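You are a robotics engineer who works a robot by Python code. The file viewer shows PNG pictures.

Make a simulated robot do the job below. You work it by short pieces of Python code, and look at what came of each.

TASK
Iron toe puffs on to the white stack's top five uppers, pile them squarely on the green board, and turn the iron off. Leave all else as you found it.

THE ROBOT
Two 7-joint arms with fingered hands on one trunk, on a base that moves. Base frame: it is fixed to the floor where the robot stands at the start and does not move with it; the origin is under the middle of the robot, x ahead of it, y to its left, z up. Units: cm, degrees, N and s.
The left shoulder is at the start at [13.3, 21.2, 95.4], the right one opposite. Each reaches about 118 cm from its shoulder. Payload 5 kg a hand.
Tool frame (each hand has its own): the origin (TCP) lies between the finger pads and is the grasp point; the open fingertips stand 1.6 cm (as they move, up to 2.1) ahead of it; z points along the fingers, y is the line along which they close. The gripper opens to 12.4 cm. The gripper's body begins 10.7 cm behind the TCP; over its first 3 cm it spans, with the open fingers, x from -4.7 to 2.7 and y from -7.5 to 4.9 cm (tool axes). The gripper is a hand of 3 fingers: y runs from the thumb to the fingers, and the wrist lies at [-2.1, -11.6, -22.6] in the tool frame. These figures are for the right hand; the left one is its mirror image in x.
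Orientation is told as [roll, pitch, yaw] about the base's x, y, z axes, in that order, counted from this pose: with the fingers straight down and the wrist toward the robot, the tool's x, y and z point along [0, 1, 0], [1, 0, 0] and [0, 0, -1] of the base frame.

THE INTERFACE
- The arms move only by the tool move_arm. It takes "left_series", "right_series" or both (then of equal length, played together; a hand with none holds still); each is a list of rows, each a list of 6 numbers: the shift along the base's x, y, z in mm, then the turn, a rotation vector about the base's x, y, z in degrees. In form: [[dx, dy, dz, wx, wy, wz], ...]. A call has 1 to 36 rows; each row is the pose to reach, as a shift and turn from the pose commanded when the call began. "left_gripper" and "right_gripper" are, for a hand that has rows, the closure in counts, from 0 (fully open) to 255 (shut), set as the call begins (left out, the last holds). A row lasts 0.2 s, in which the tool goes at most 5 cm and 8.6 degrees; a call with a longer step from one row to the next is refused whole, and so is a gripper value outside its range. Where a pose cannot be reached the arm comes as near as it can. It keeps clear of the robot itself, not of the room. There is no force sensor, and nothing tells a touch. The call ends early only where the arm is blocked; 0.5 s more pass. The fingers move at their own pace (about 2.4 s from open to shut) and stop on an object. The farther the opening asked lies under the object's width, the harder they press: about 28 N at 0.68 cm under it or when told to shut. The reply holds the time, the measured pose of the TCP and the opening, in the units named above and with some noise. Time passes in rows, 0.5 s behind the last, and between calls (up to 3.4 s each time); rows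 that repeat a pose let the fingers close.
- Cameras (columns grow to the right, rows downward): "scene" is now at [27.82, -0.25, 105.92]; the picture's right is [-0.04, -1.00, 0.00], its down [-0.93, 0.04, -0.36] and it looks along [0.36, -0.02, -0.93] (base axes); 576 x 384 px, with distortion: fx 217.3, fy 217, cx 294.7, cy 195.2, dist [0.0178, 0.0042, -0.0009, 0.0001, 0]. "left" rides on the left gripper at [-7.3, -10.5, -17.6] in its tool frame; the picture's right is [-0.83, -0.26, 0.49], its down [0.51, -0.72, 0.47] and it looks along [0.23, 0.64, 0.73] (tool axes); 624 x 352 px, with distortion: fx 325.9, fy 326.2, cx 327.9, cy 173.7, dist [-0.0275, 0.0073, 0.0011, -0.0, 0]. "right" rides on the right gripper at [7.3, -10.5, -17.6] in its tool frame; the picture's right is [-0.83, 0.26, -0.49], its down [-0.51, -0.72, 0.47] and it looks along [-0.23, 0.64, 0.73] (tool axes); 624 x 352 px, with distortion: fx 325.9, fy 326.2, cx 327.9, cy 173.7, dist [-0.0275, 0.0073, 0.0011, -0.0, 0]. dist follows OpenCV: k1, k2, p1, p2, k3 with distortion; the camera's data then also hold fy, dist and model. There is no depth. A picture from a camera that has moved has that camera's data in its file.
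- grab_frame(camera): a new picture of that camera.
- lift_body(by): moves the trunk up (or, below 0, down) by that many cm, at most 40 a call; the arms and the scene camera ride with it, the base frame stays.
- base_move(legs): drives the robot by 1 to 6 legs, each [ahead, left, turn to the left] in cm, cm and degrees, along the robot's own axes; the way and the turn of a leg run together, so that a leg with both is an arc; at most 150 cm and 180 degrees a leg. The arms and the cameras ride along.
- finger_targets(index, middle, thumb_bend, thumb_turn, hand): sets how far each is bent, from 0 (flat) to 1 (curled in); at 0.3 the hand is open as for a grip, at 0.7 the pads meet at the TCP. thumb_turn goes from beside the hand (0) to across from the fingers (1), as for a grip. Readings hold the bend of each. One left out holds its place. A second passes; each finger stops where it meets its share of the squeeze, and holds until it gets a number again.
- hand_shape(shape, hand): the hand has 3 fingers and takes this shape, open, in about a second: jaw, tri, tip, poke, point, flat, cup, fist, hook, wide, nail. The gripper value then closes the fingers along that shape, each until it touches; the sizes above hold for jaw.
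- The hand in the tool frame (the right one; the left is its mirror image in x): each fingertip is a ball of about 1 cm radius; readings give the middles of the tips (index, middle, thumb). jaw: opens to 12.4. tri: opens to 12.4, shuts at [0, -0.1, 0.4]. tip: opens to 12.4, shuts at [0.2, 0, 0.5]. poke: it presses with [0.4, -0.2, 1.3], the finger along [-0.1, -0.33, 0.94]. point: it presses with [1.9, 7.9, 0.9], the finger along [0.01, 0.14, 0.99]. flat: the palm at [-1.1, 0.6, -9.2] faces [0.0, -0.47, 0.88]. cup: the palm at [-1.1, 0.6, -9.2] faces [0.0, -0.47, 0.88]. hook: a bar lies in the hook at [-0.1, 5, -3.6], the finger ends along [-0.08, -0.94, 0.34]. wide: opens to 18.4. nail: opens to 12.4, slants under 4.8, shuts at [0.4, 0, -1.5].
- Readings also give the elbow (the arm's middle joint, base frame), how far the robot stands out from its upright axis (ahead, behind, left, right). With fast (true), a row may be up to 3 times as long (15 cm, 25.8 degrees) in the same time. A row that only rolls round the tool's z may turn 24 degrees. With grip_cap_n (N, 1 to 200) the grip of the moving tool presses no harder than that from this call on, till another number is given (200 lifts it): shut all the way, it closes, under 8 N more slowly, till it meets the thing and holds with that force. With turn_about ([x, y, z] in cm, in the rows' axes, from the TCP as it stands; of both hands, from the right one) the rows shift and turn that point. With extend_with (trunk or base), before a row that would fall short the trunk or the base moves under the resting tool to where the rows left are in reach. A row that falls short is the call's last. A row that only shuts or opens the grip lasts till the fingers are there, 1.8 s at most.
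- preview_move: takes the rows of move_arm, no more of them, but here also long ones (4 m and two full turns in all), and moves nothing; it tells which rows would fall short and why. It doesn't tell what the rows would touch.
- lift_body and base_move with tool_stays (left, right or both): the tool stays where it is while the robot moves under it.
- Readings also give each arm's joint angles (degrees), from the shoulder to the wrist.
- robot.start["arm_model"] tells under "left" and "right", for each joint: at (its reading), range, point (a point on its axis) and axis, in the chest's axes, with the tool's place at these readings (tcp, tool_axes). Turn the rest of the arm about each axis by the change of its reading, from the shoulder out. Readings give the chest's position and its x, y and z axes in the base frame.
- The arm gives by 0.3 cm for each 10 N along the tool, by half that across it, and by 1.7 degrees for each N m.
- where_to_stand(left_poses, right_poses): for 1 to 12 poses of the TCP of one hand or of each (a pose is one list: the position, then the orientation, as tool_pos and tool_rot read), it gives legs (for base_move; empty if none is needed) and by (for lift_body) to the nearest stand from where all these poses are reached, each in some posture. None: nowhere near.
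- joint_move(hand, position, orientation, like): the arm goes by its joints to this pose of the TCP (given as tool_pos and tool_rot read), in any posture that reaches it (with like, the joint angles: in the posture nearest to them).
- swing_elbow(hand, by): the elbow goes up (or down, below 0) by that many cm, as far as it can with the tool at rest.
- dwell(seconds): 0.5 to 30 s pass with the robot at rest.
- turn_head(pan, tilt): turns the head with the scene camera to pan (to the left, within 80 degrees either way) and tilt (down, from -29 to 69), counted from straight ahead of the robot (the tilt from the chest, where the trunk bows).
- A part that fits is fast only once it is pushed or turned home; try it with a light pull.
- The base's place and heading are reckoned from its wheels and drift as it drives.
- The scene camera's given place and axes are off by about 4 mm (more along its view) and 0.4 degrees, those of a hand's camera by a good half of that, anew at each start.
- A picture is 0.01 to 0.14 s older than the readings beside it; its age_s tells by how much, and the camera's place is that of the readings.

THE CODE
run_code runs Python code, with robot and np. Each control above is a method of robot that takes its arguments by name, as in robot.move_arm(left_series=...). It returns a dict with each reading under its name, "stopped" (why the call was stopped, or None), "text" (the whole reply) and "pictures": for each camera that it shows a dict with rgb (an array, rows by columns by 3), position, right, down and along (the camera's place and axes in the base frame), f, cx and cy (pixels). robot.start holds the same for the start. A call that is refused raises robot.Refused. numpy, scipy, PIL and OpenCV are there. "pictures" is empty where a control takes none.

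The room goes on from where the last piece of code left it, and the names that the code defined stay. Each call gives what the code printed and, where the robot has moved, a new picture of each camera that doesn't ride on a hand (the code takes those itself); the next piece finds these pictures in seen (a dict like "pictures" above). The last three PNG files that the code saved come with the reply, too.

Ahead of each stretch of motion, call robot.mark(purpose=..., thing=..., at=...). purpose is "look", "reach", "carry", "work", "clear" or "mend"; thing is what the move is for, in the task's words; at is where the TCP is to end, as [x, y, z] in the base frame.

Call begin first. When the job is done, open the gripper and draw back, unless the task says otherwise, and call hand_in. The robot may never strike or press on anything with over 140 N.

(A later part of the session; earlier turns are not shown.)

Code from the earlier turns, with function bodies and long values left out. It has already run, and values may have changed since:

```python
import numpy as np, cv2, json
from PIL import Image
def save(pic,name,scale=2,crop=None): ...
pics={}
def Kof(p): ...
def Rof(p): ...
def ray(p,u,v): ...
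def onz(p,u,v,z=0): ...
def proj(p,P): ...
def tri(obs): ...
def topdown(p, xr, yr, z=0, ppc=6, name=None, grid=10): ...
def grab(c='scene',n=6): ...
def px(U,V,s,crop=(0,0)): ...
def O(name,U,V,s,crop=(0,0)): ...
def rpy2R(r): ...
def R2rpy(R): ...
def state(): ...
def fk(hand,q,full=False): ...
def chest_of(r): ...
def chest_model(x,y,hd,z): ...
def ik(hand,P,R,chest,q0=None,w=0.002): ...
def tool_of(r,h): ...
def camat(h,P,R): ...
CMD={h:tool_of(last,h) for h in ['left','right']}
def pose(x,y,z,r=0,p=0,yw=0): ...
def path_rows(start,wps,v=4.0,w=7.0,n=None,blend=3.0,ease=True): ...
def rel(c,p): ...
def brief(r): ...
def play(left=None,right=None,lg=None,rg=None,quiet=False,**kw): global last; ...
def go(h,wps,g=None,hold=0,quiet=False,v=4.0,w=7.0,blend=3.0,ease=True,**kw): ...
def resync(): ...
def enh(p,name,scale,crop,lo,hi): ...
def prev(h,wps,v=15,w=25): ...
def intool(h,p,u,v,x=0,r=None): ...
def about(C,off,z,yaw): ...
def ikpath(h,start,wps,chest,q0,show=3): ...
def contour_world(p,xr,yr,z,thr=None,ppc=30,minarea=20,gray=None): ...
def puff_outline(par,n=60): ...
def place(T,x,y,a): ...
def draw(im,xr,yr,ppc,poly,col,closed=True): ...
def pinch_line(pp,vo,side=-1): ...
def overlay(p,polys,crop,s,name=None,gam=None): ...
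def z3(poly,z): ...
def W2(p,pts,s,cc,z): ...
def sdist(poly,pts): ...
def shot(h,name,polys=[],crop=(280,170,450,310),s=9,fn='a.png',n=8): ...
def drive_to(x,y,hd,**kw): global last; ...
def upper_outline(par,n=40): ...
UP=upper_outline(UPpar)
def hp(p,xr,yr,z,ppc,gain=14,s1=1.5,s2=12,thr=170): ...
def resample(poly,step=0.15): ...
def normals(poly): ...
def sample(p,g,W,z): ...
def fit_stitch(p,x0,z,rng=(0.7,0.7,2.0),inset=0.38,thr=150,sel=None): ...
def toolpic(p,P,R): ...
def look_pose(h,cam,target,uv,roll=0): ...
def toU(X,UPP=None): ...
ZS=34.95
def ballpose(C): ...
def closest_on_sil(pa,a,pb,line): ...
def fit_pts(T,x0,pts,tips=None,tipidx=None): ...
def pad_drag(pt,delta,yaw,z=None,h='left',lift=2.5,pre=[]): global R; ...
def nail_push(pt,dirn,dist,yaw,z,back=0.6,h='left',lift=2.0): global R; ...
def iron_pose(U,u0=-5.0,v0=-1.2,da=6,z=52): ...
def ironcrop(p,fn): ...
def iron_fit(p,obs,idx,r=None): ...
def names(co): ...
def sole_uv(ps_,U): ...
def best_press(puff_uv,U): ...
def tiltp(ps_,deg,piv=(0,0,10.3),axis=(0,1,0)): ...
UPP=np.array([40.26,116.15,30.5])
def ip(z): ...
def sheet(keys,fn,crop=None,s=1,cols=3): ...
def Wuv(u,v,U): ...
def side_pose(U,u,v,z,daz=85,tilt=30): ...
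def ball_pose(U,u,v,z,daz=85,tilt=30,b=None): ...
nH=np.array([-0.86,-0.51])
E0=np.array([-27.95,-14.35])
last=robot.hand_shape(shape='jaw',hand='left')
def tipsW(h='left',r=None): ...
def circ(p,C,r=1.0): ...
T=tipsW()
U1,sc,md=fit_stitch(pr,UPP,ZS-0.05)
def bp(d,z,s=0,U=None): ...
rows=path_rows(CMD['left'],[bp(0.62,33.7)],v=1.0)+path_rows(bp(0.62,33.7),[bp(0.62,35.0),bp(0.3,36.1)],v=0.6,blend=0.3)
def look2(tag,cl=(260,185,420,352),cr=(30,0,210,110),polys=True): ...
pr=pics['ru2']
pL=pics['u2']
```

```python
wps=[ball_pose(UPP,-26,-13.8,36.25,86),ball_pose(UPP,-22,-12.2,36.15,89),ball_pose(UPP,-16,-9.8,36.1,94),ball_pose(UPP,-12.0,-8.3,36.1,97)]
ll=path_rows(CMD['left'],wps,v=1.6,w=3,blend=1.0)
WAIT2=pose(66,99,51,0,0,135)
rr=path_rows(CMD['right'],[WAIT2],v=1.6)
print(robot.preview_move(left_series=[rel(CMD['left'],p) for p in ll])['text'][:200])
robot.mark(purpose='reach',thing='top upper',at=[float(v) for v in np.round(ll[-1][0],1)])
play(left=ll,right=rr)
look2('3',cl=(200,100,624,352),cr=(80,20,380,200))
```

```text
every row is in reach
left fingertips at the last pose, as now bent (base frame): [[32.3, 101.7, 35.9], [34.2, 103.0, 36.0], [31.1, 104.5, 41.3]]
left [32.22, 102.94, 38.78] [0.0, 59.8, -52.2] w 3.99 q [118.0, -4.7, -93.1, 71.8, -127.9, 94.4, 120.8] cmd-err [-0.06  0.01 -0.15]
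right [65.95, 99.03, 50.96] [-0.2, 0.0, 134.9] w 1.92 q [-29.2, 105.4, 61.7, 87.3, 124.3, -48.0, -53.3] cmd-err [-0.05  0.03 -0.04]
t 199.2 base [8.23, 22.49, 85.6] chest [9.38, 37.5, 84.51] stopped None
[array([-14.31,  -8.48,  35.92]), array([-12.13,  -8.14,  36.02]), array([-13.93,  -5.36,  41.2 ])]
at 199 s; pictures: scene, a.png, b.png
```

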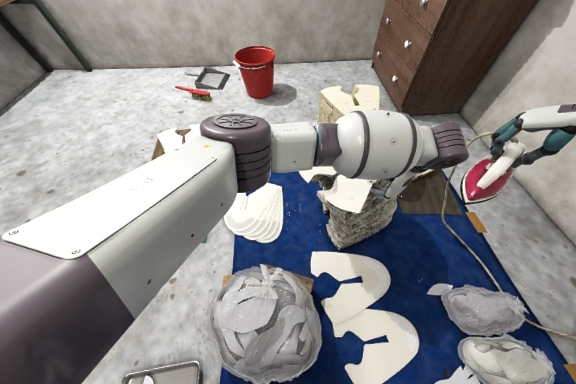

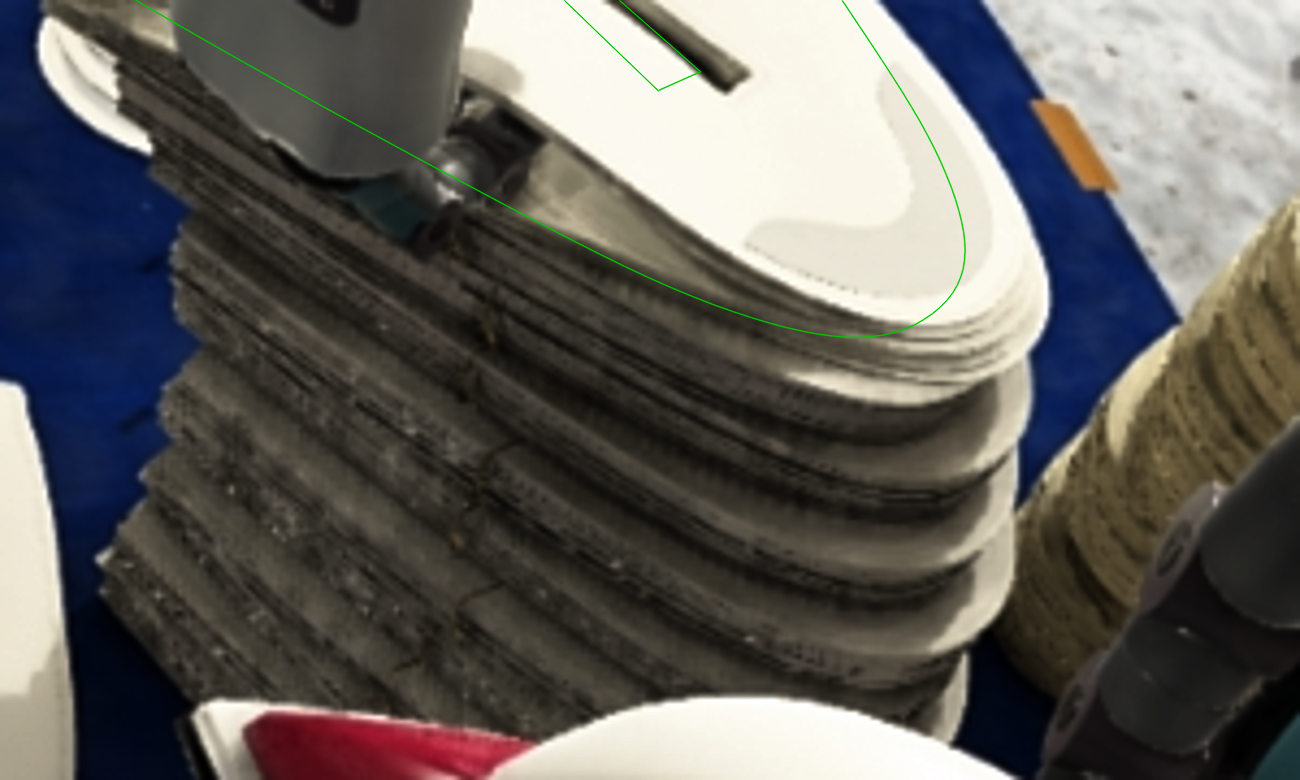

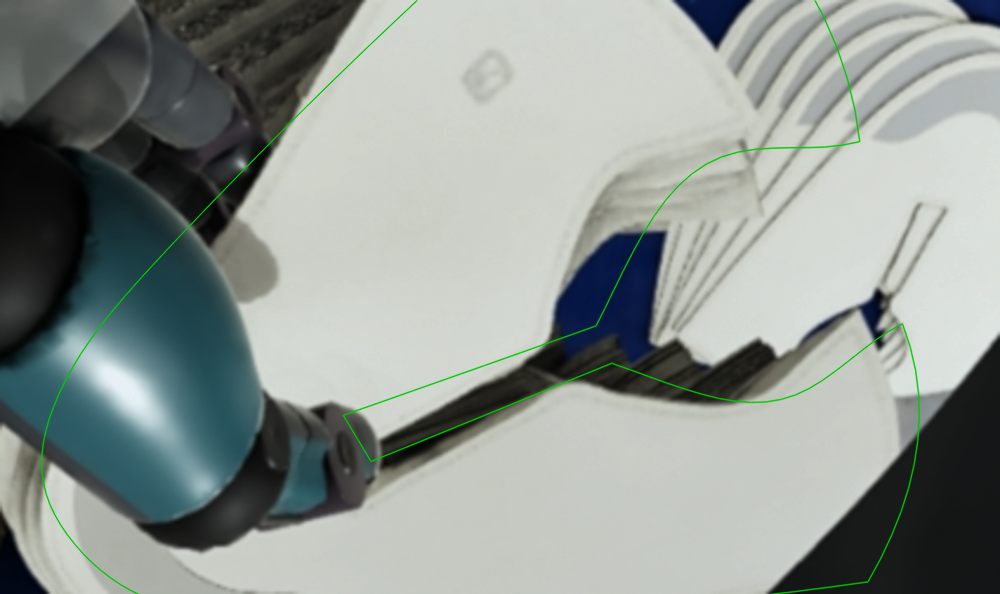

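```python
robot.mark(purpose='reach',thing='top upper',at=[float(v) for v in np.round(CMD['left'][0],1)])
go('left',[(CMD['left'][0]+[0,0,-0.8],CMD['left'][1])],g=255,hold=4,v=0.3,grip_cap_n=8)
print(last['left_fingertips'],last['left_bend'],last['right_gripper_width'])
look2('4',cl=(200,60,624,352),cr=(40,0,380,200),polys=False)
```

```text
left [32.37, 103.01, 37.95] [0.3, 60.0, -52.2] w 0.02 q [117.5, -5.0, -93.5, 71.0, -128.4, 93.7, 120.8] cmd-err [ 0.09  0.08 -0.18]
right [65.98, 99.03, 50.93] [-0.2, 0.0, 134.9] w 1.86 q [-29.2, 105.4, 61.7, 87.2, 124.3, -48.0, -53.3] cmd-err [-0.02  0.03 -0.07]
t 202.5 base [8.23, 22.49, 85.6] chest [9.39, 37.53, 84.5] stopped None
[[-0.9, 0.92, 0.54], [1.64, 0.55, 0.65], [0.01, -1.19, 0.56]] [0.69, 0.71, 0.7, 1.0] 1.86
[array([-14.36,  -7.42,  36.88]), array([-11.87,  -6.83,  37.15]), array([-13.59,  -6.24,  38.7 ])]
at 203 s; pictures: scene, a.png, b.png
```

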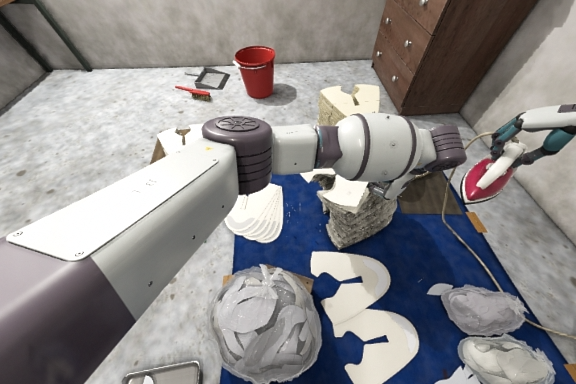

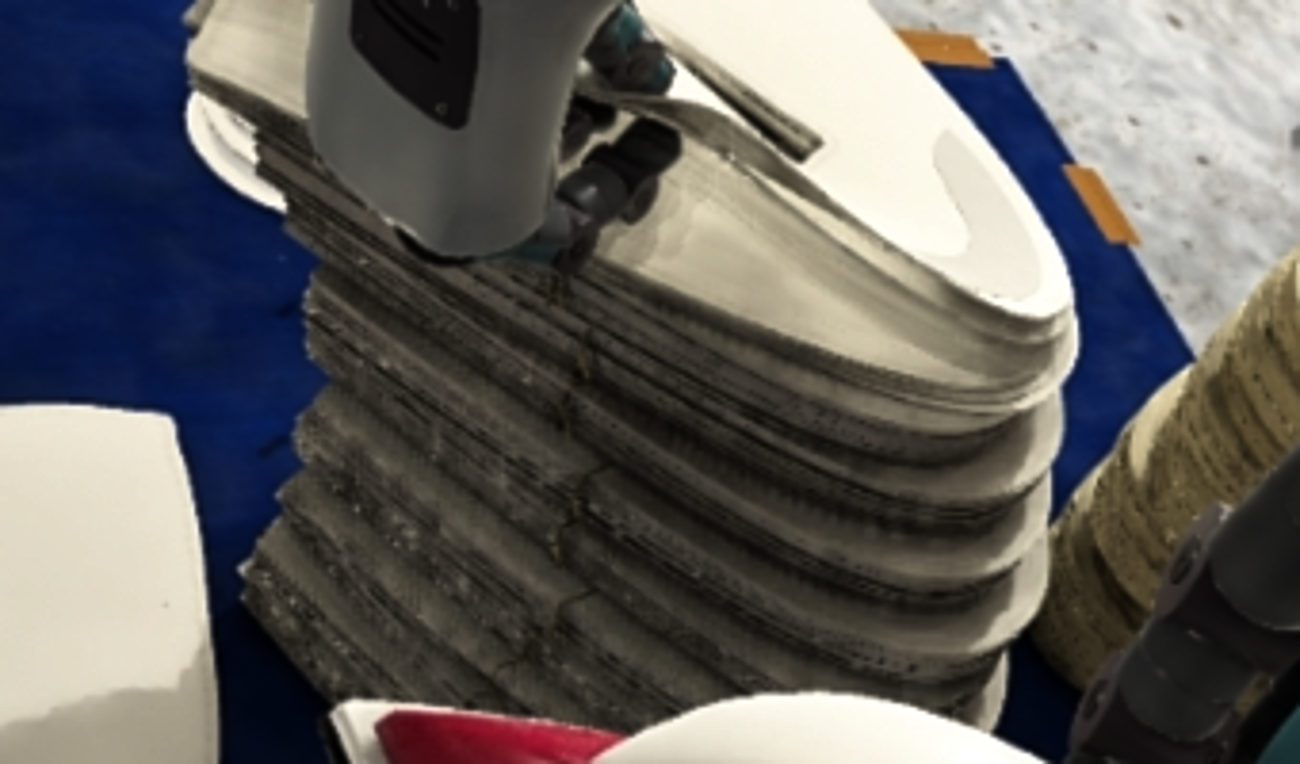

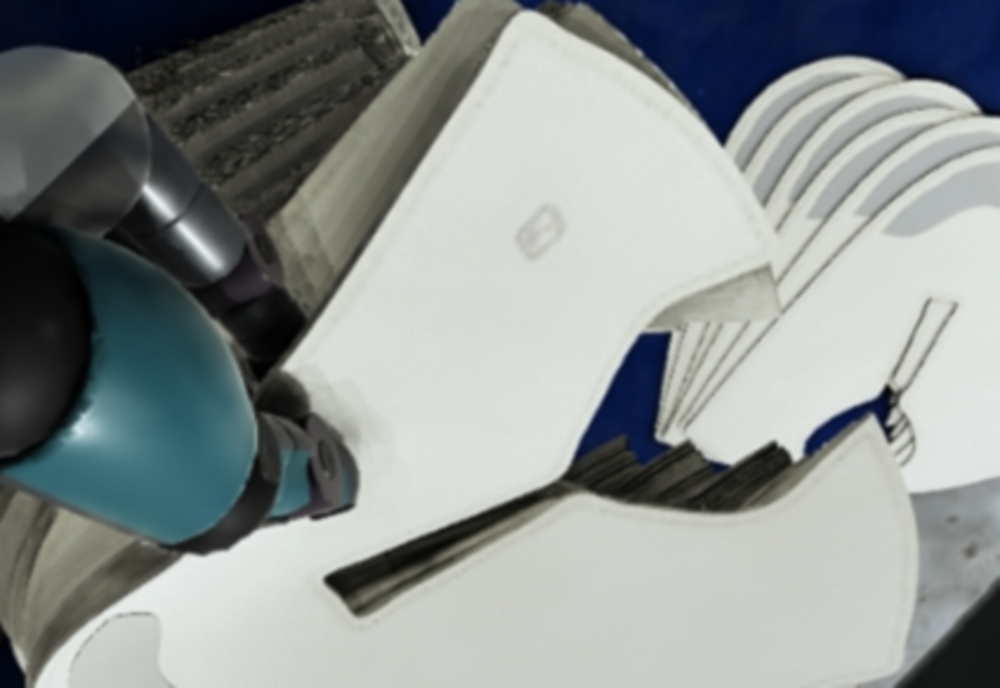

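```python
wps=[side_pose(UPP,-13.5,-5,46,97,42),side_pose(UPP,-15,-1,58,95,55)]
print(prev('left',wps))
robot.mark(purpose='carry',thing='top upper',at=[-50,106,3])
go('left',wps,v=2.5,w=4)
print(last['left_fingertips'])
pL=grab('left',6); pics['u5']=pL; save(pL,'a_left.png',2)
pr=grab('right',6); pics['ru5']=pr; save(pr,'a_right.png',2)
ps=grab('scene',6); pics['su5']=ps; save(ps,'a_scene.png',2)
```

```text
2 rows: every row is in reach
left [27.94, 107.88, 57.83] [0.1, 34.7, -54.5] w 0.02 q [128.8, 4.7, -76.3, 72.3, -100.2, 98.9, 105.9] cmd-err [ 0.1   0.2  -0.17]
right [65.97, 99.03, 50.94] [-0.2, 0.0, 134.9] w 1.86 q [-29.1, 105.4, 61.7, 87.3, 124.3, -48.0, -53.2] cmd-err [-0.03  0.03 -0.06]
t 205.1 base [8.23, 22.49, 85.6] chest [9.39, 37.54, 84.45] stopped None
[[-0.9, 0.92, 0.54], [1.64, 0.55, 0.65], [-0.03, -1.04, 0.52]]
at 206 s; pictures: scene, a_left.png, a_right.png, a_scene.png
```

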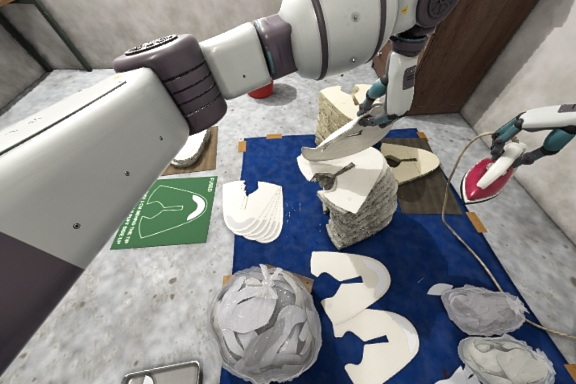

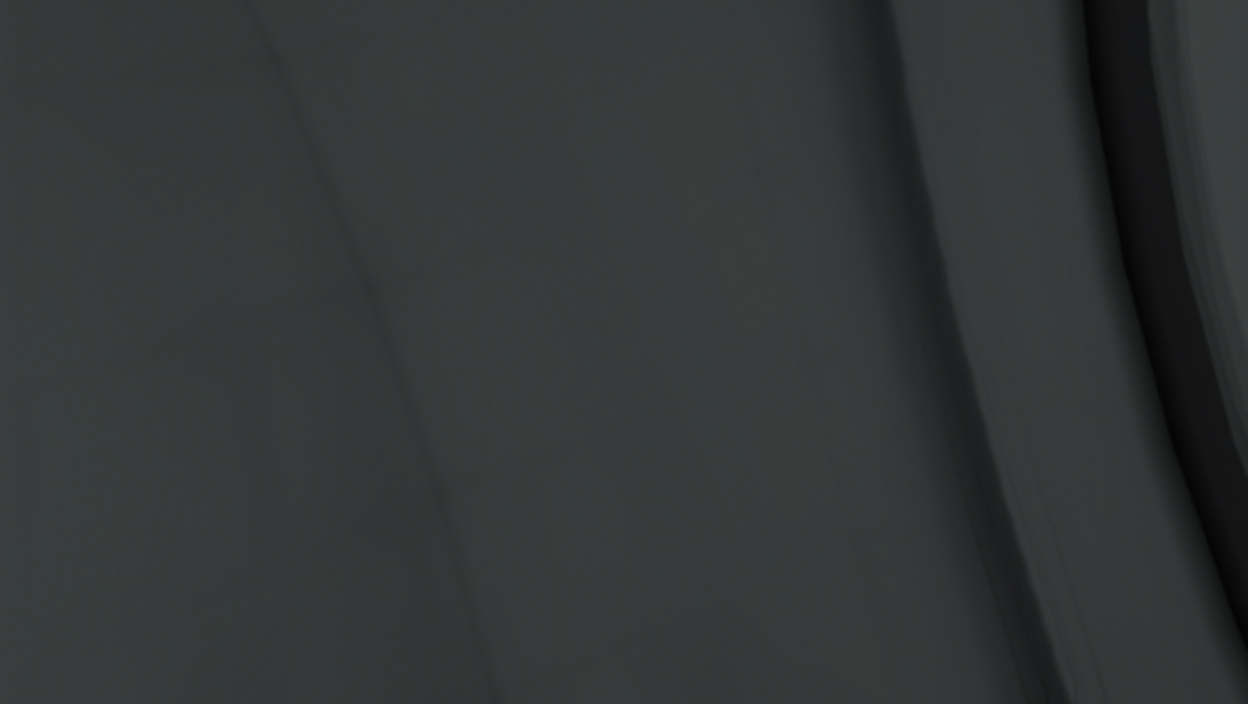

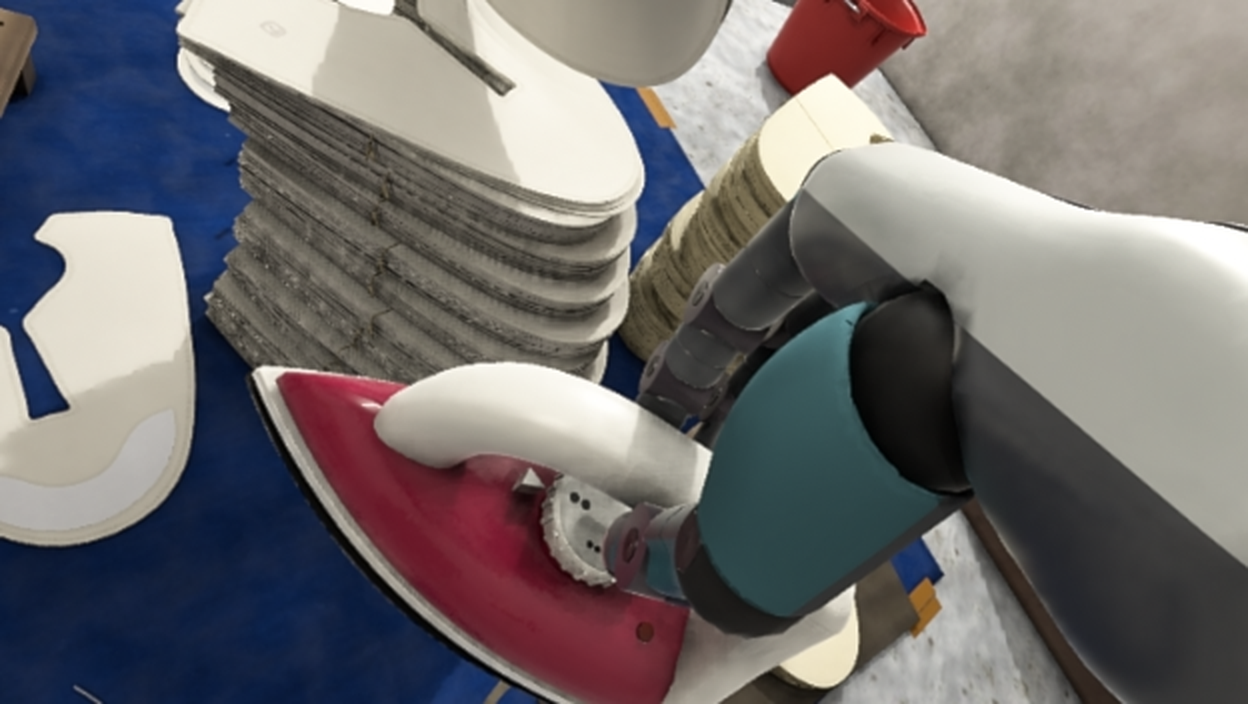

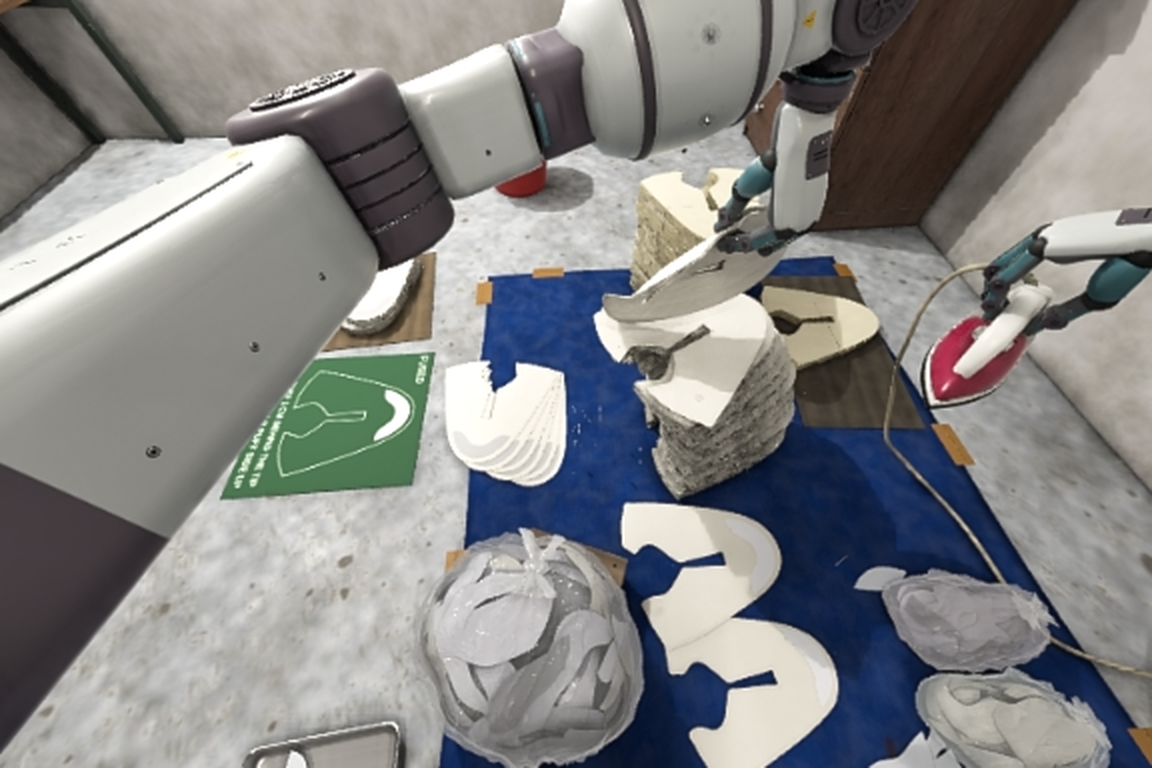

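```python
pr=grab('right',16); pics['ru5']=pr; ps=grab('scene',16); pics['su5']=ps
enh(ps,'a.png',10,(290,95,410,185),60,250)
enh(pr,'b.png',8,(220,0,380,130),60,250)
enh(pics['ru4'],'c.png',8,(180,0,340,130),20,220)
print(fit_stitch(pr,np.array([42,117.5,30.]),ZS-0.35,rng=(1.5,1.5,4)))
```

```text
(array([ 41.32, 119.76,  34.3 ]), np.float64(-499.9850349198347), np.float64(-69.0460501937064))
at 206 s; pictures: a.png, b.png, c.png
```

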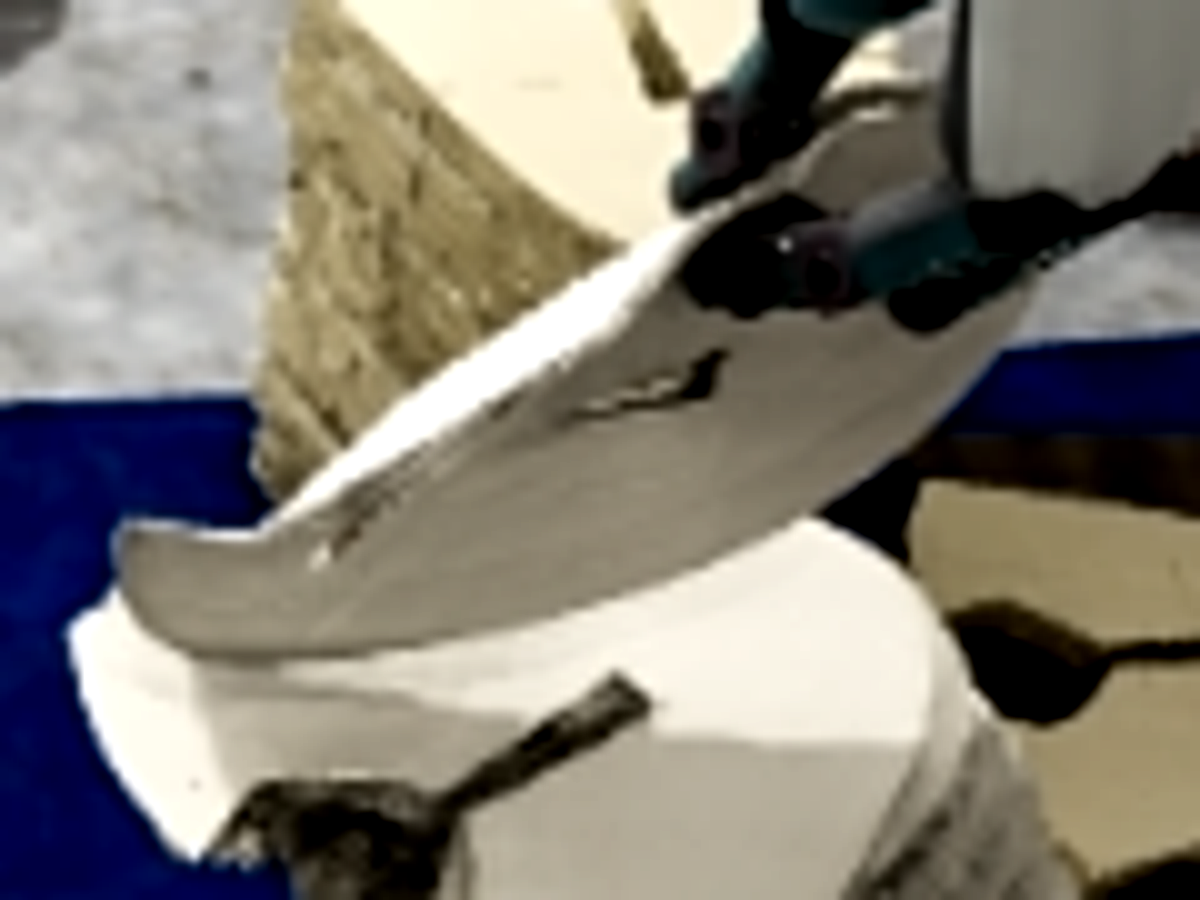

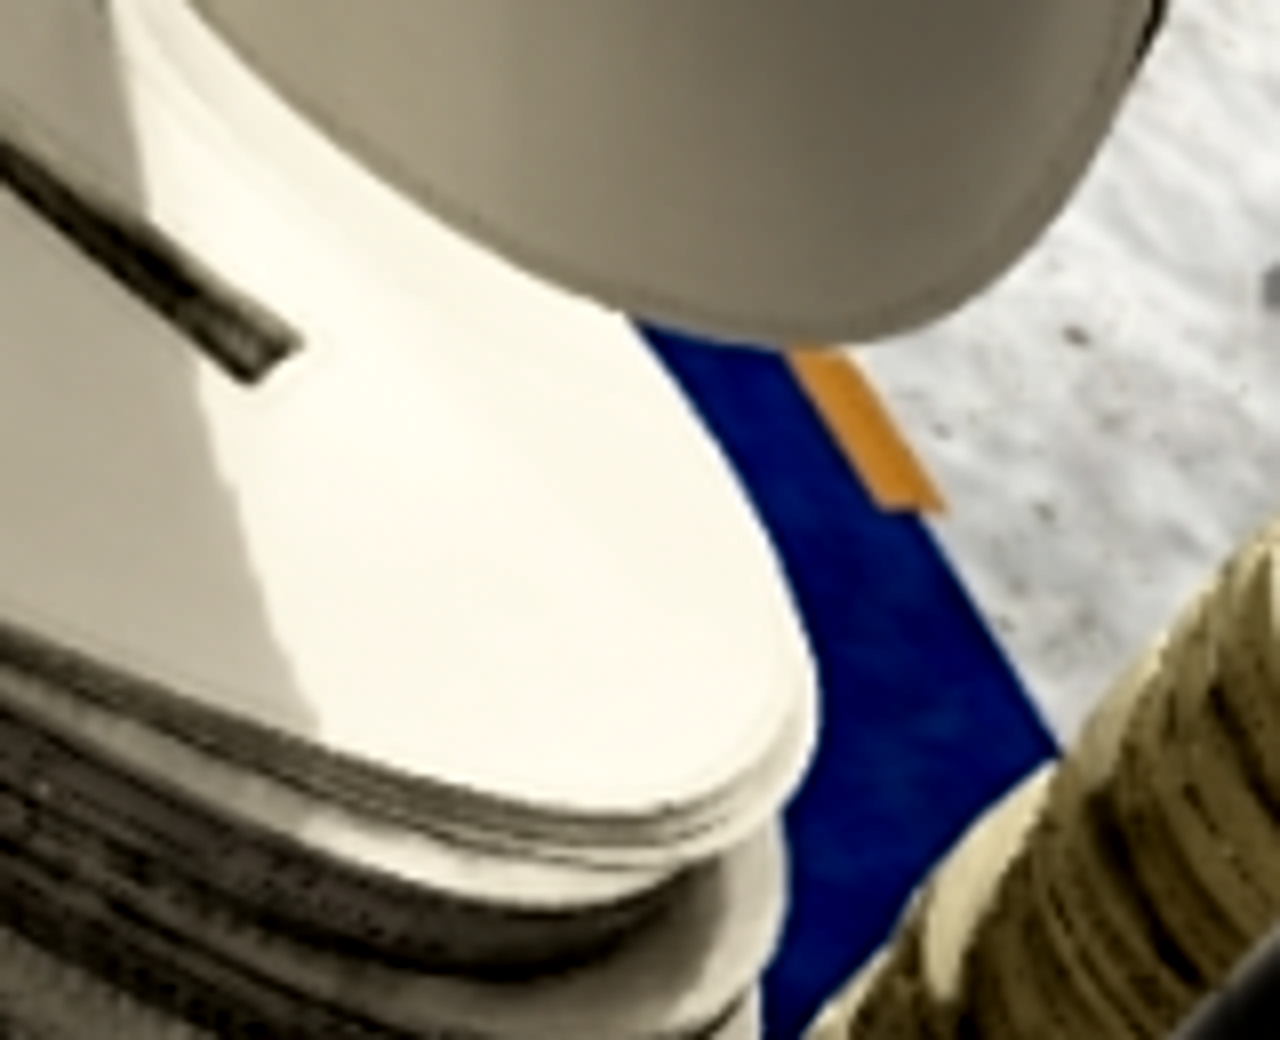

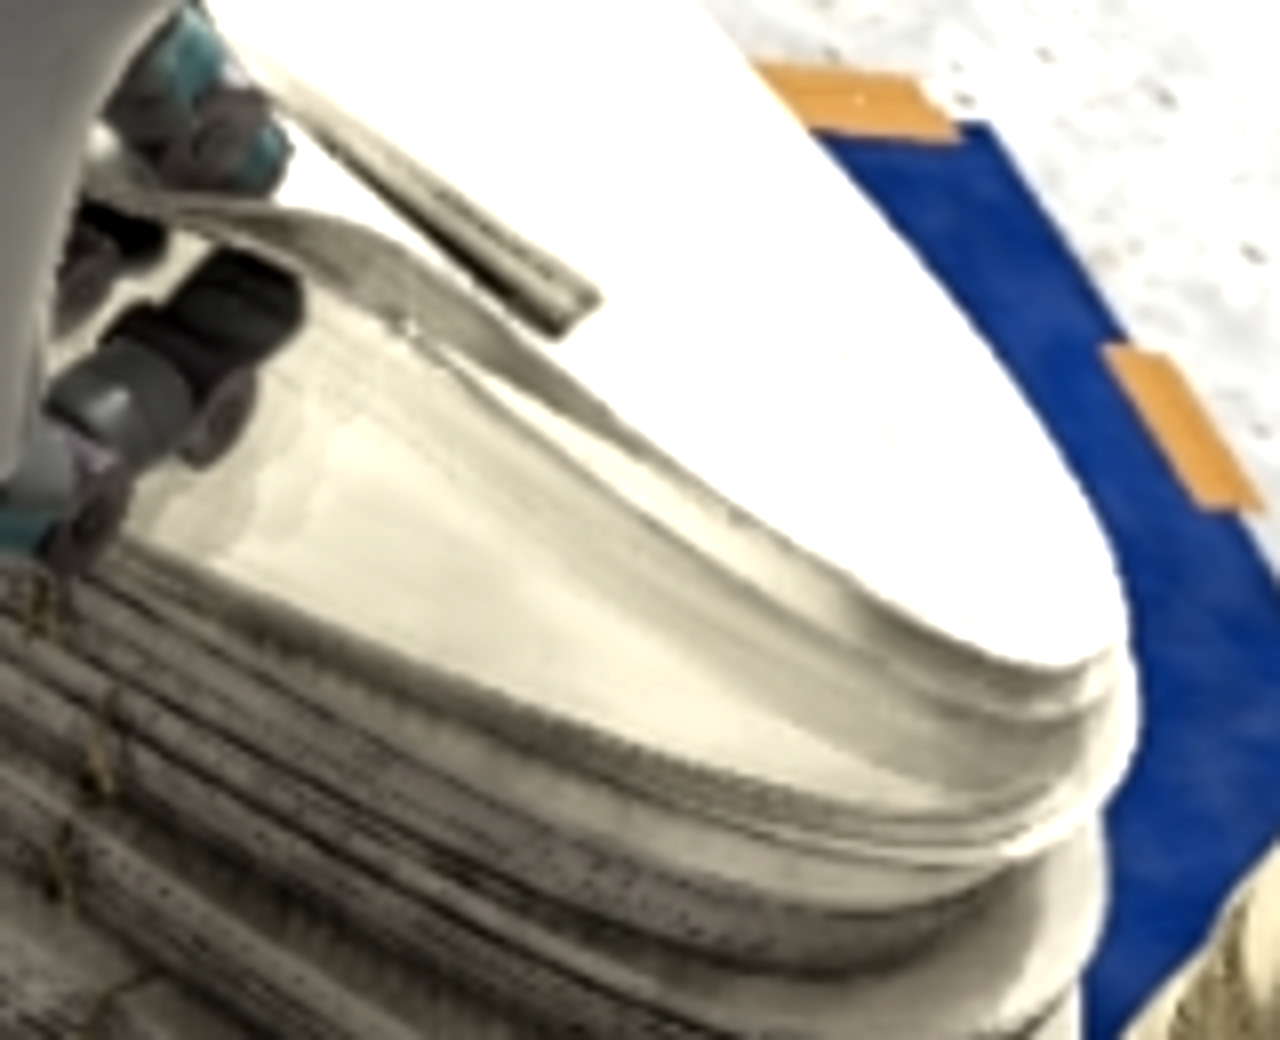

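```python
def sheet(keys,fn,crop=None,s=1,cols=3,lo=0,hi=255):
    ims=[]
    for k in keys:
        im=Image.fromarray(pics[k]['rgb'])
        if crop: im=im.crop(crop)
        im=np.array(im.resize((int(im.width*s),int(im.height*s)),Image.BICUBIC)).astype(float); im=(np.clip((im-lo)/(hi-lo),0,1)*255).astype(np.uint8).copy(); cv2.putText(im,k,(5,20),0,0.7,(255,0,0),2); ims.append(im)
    while len(ims)%cols: ims.append(ims[0]*0)
    Image.fromarray(np.vstack([np.hstack(ims[i:i+cols]) for i in range(0,len(ims),cols)])).save(fn)
sheet(['ru3','ru4','ru5'],'a.png',(190,65,335,125),9,1,30,250)
sheet(['ru3','ru4','ru5'],'b.png',(75,0,220,75),8,1,20,240)
sheet(['sc_f1','su5'],'c.png',(285,135,415,235),7,2,60,255)
```

```text
at 206 s; pictures: a.png, b.png, c.png
```

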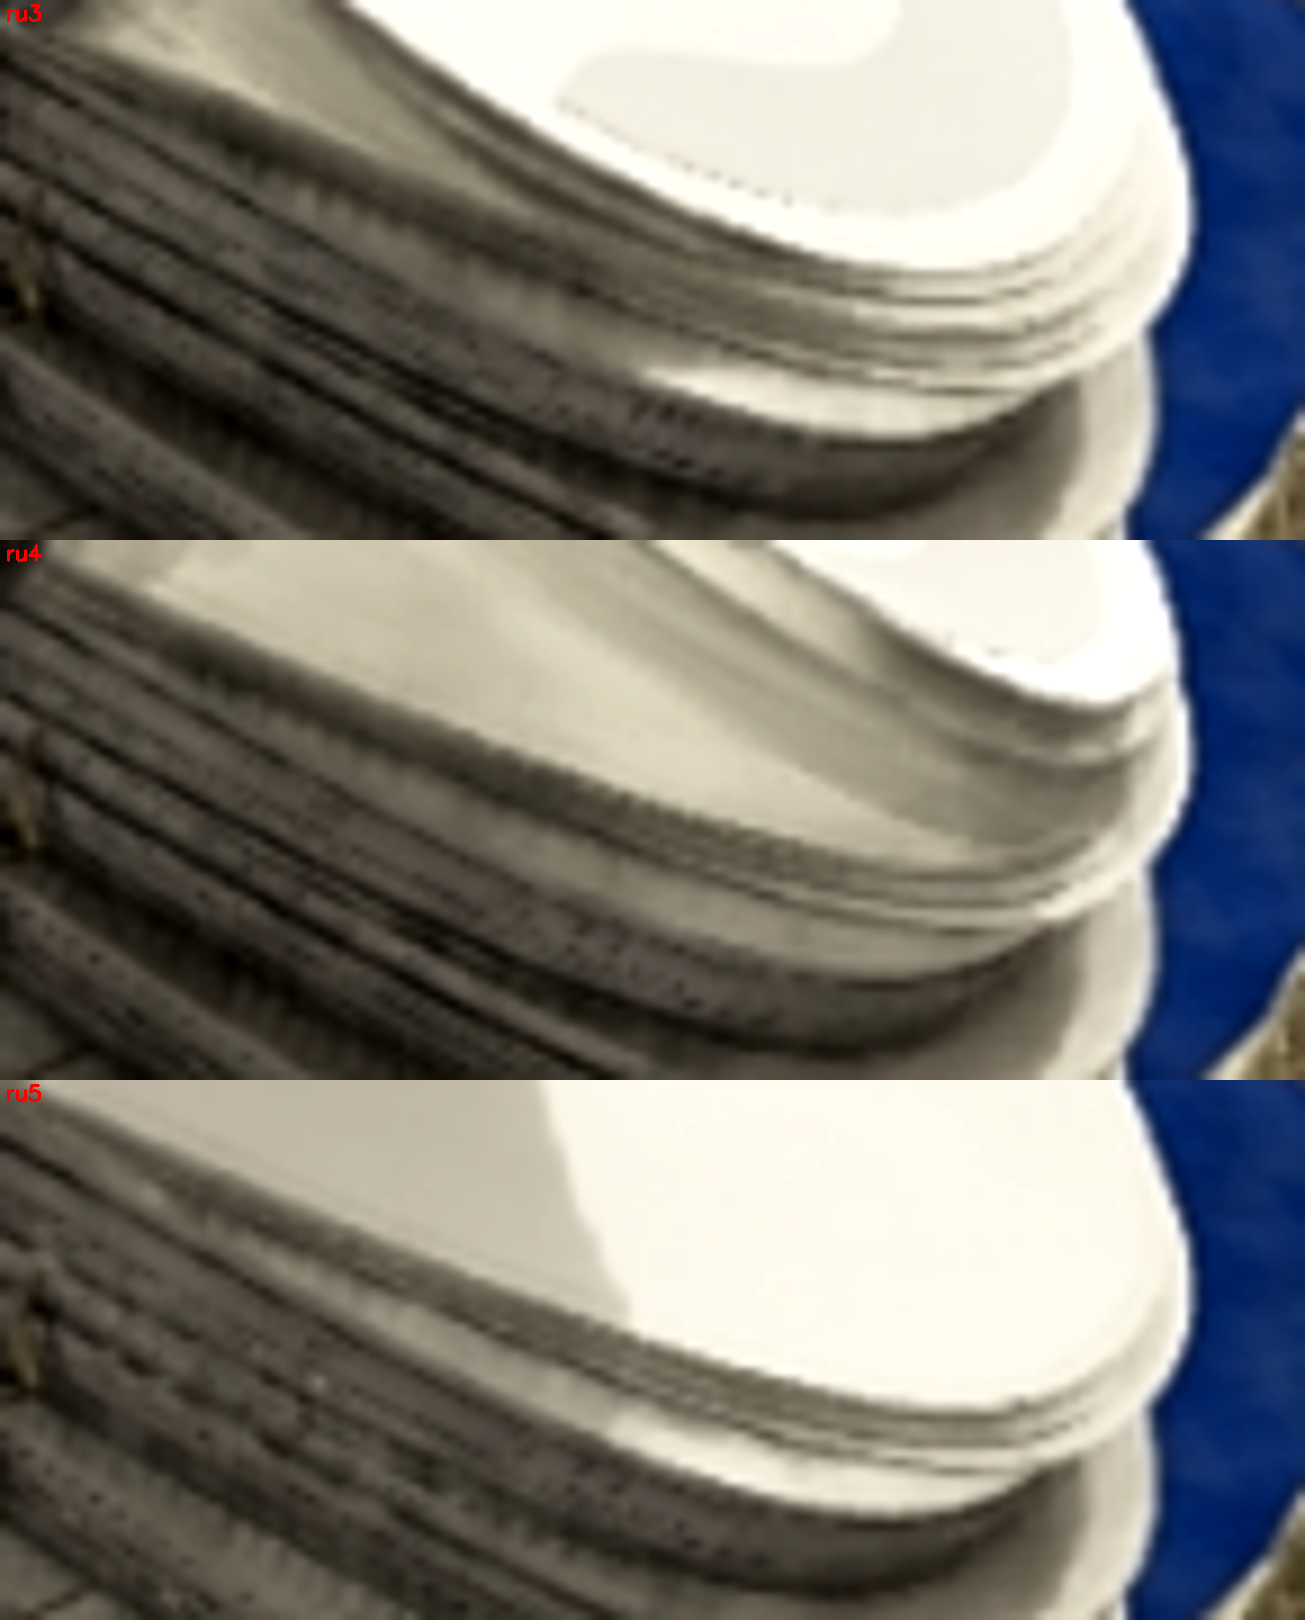

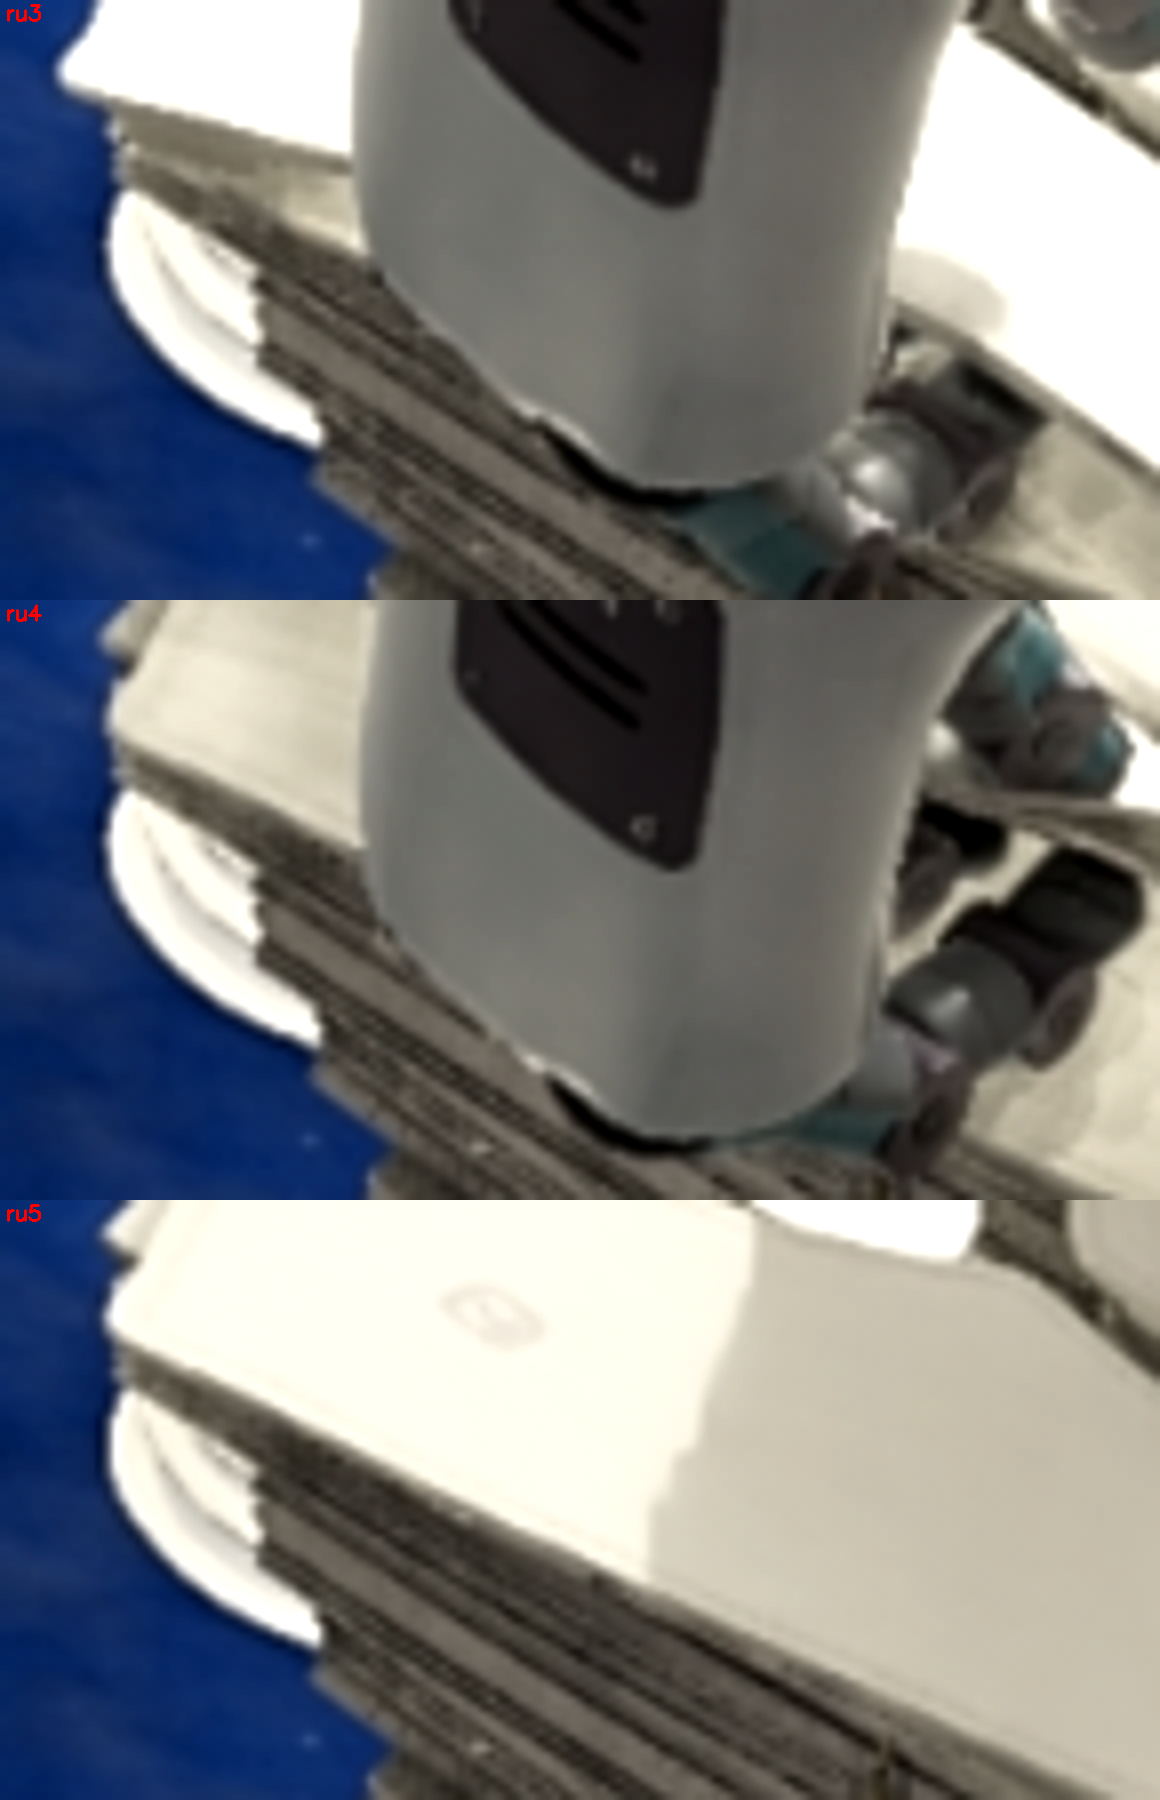

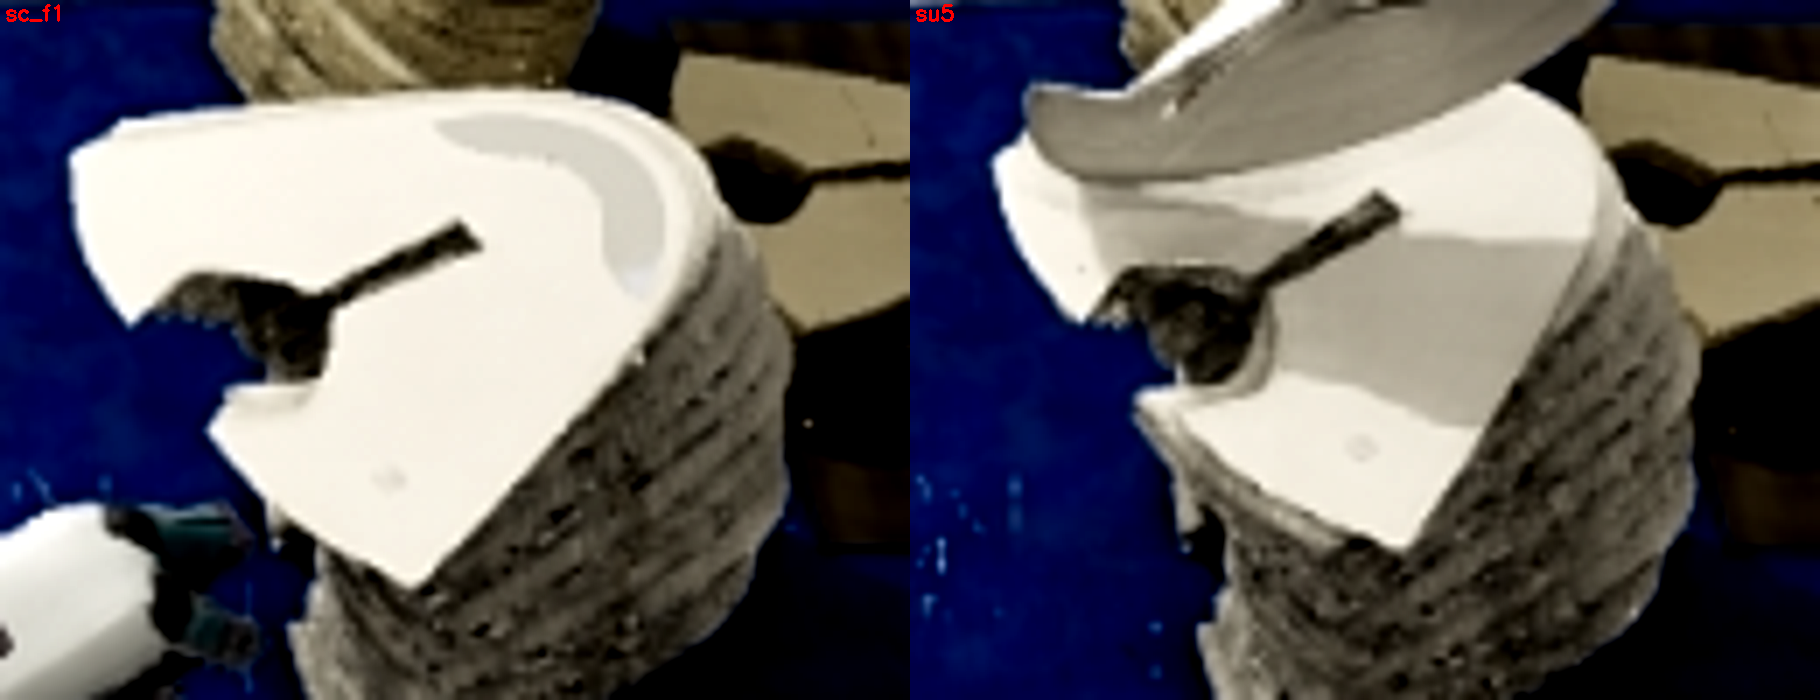

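```python
def tdU(p,z,ur=(-34,7),vr=(-20,20),ppc=22,U=None,lo=20,hi=255,gam=1.6,polys=[],grid=True):
    U=UPP if U is None else U
    us=np.arange(ur[1],ur[0],-1/ppc); vs=np.arange(vr[1],vr[0],-1/ppc); A,B=np.meshgrid(us,vs,indexing='ij')
    W=place(np.c_[A.ravel(),B.ravel()],*U); uv=proj(p,np.c_[W,np.full(len(W),z)]).astype(np.float32)
    im=cv2.remap(p['rgb'],uv[:,0].reshape(A.shape),uv[:,1].reshape(A.shape),cv2.INTER_CUBIC).astype(float)
    im=np.ascontiguousarray((np.clip((im-lo)/(hi-lo),0,1)**gam*255).astype(np.uint8))
    for poly,col in polys: draw(im,ur,vr,ppc,np.array([toU(q,U)[:2] for q in poly]),col)
    if grid:
        for u in range(int(np.ceil(ur[0]/5))*5,int(ur[1])+1,5):
            r_=int((ur[1]-u)*ppc); cv2.line(im,(0,r_),(12,r_),(255,255,0),1); cv2.putText(im,str(u),(14,r_+4),0,0.4,(255,255,0),1)
        for v in range(int(np.ceil(vr[0]/5))*5,int(vr[1])+1,5):
            c_=int((vr[1]-v)*ppc); cv2.line(im,(c_,0),(c_,12),(255,255,0),1); cv2.putText(im,str(v),(c_-6,24),0,0.4,(255,255,0),1)
    return im
U3,sc,md=fit_stitch(pics['ru5'],np.array([41.5,119.7,34.5]),34.45,rng=(1.0,1.0,3)); print(U3,sc,md,toU(U3))
pl_=[(place(UP,*UPP),(0,200,0)),(place(UP,*U3),(255,0,0))]
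Image.fromarray(np.hstack([tdU(pics['ru1'],34.45,polys=pl_),tdU(pics['ru5'],34.45,polys=pl_)])).save('a.png')
Image.fromarray(np.hstack([tdU(pics['u3'],34.85,polys=pl_),tdU(pics['u4'],34.85,polys=pl_)])).save('b.png')
```

```text
[ 40.04 120.38  37.95] -1040.740831849066 -98.96067177714983 [ 1.96  3.76 37.95]
at 206 s; pictures: a.png, b.png
```

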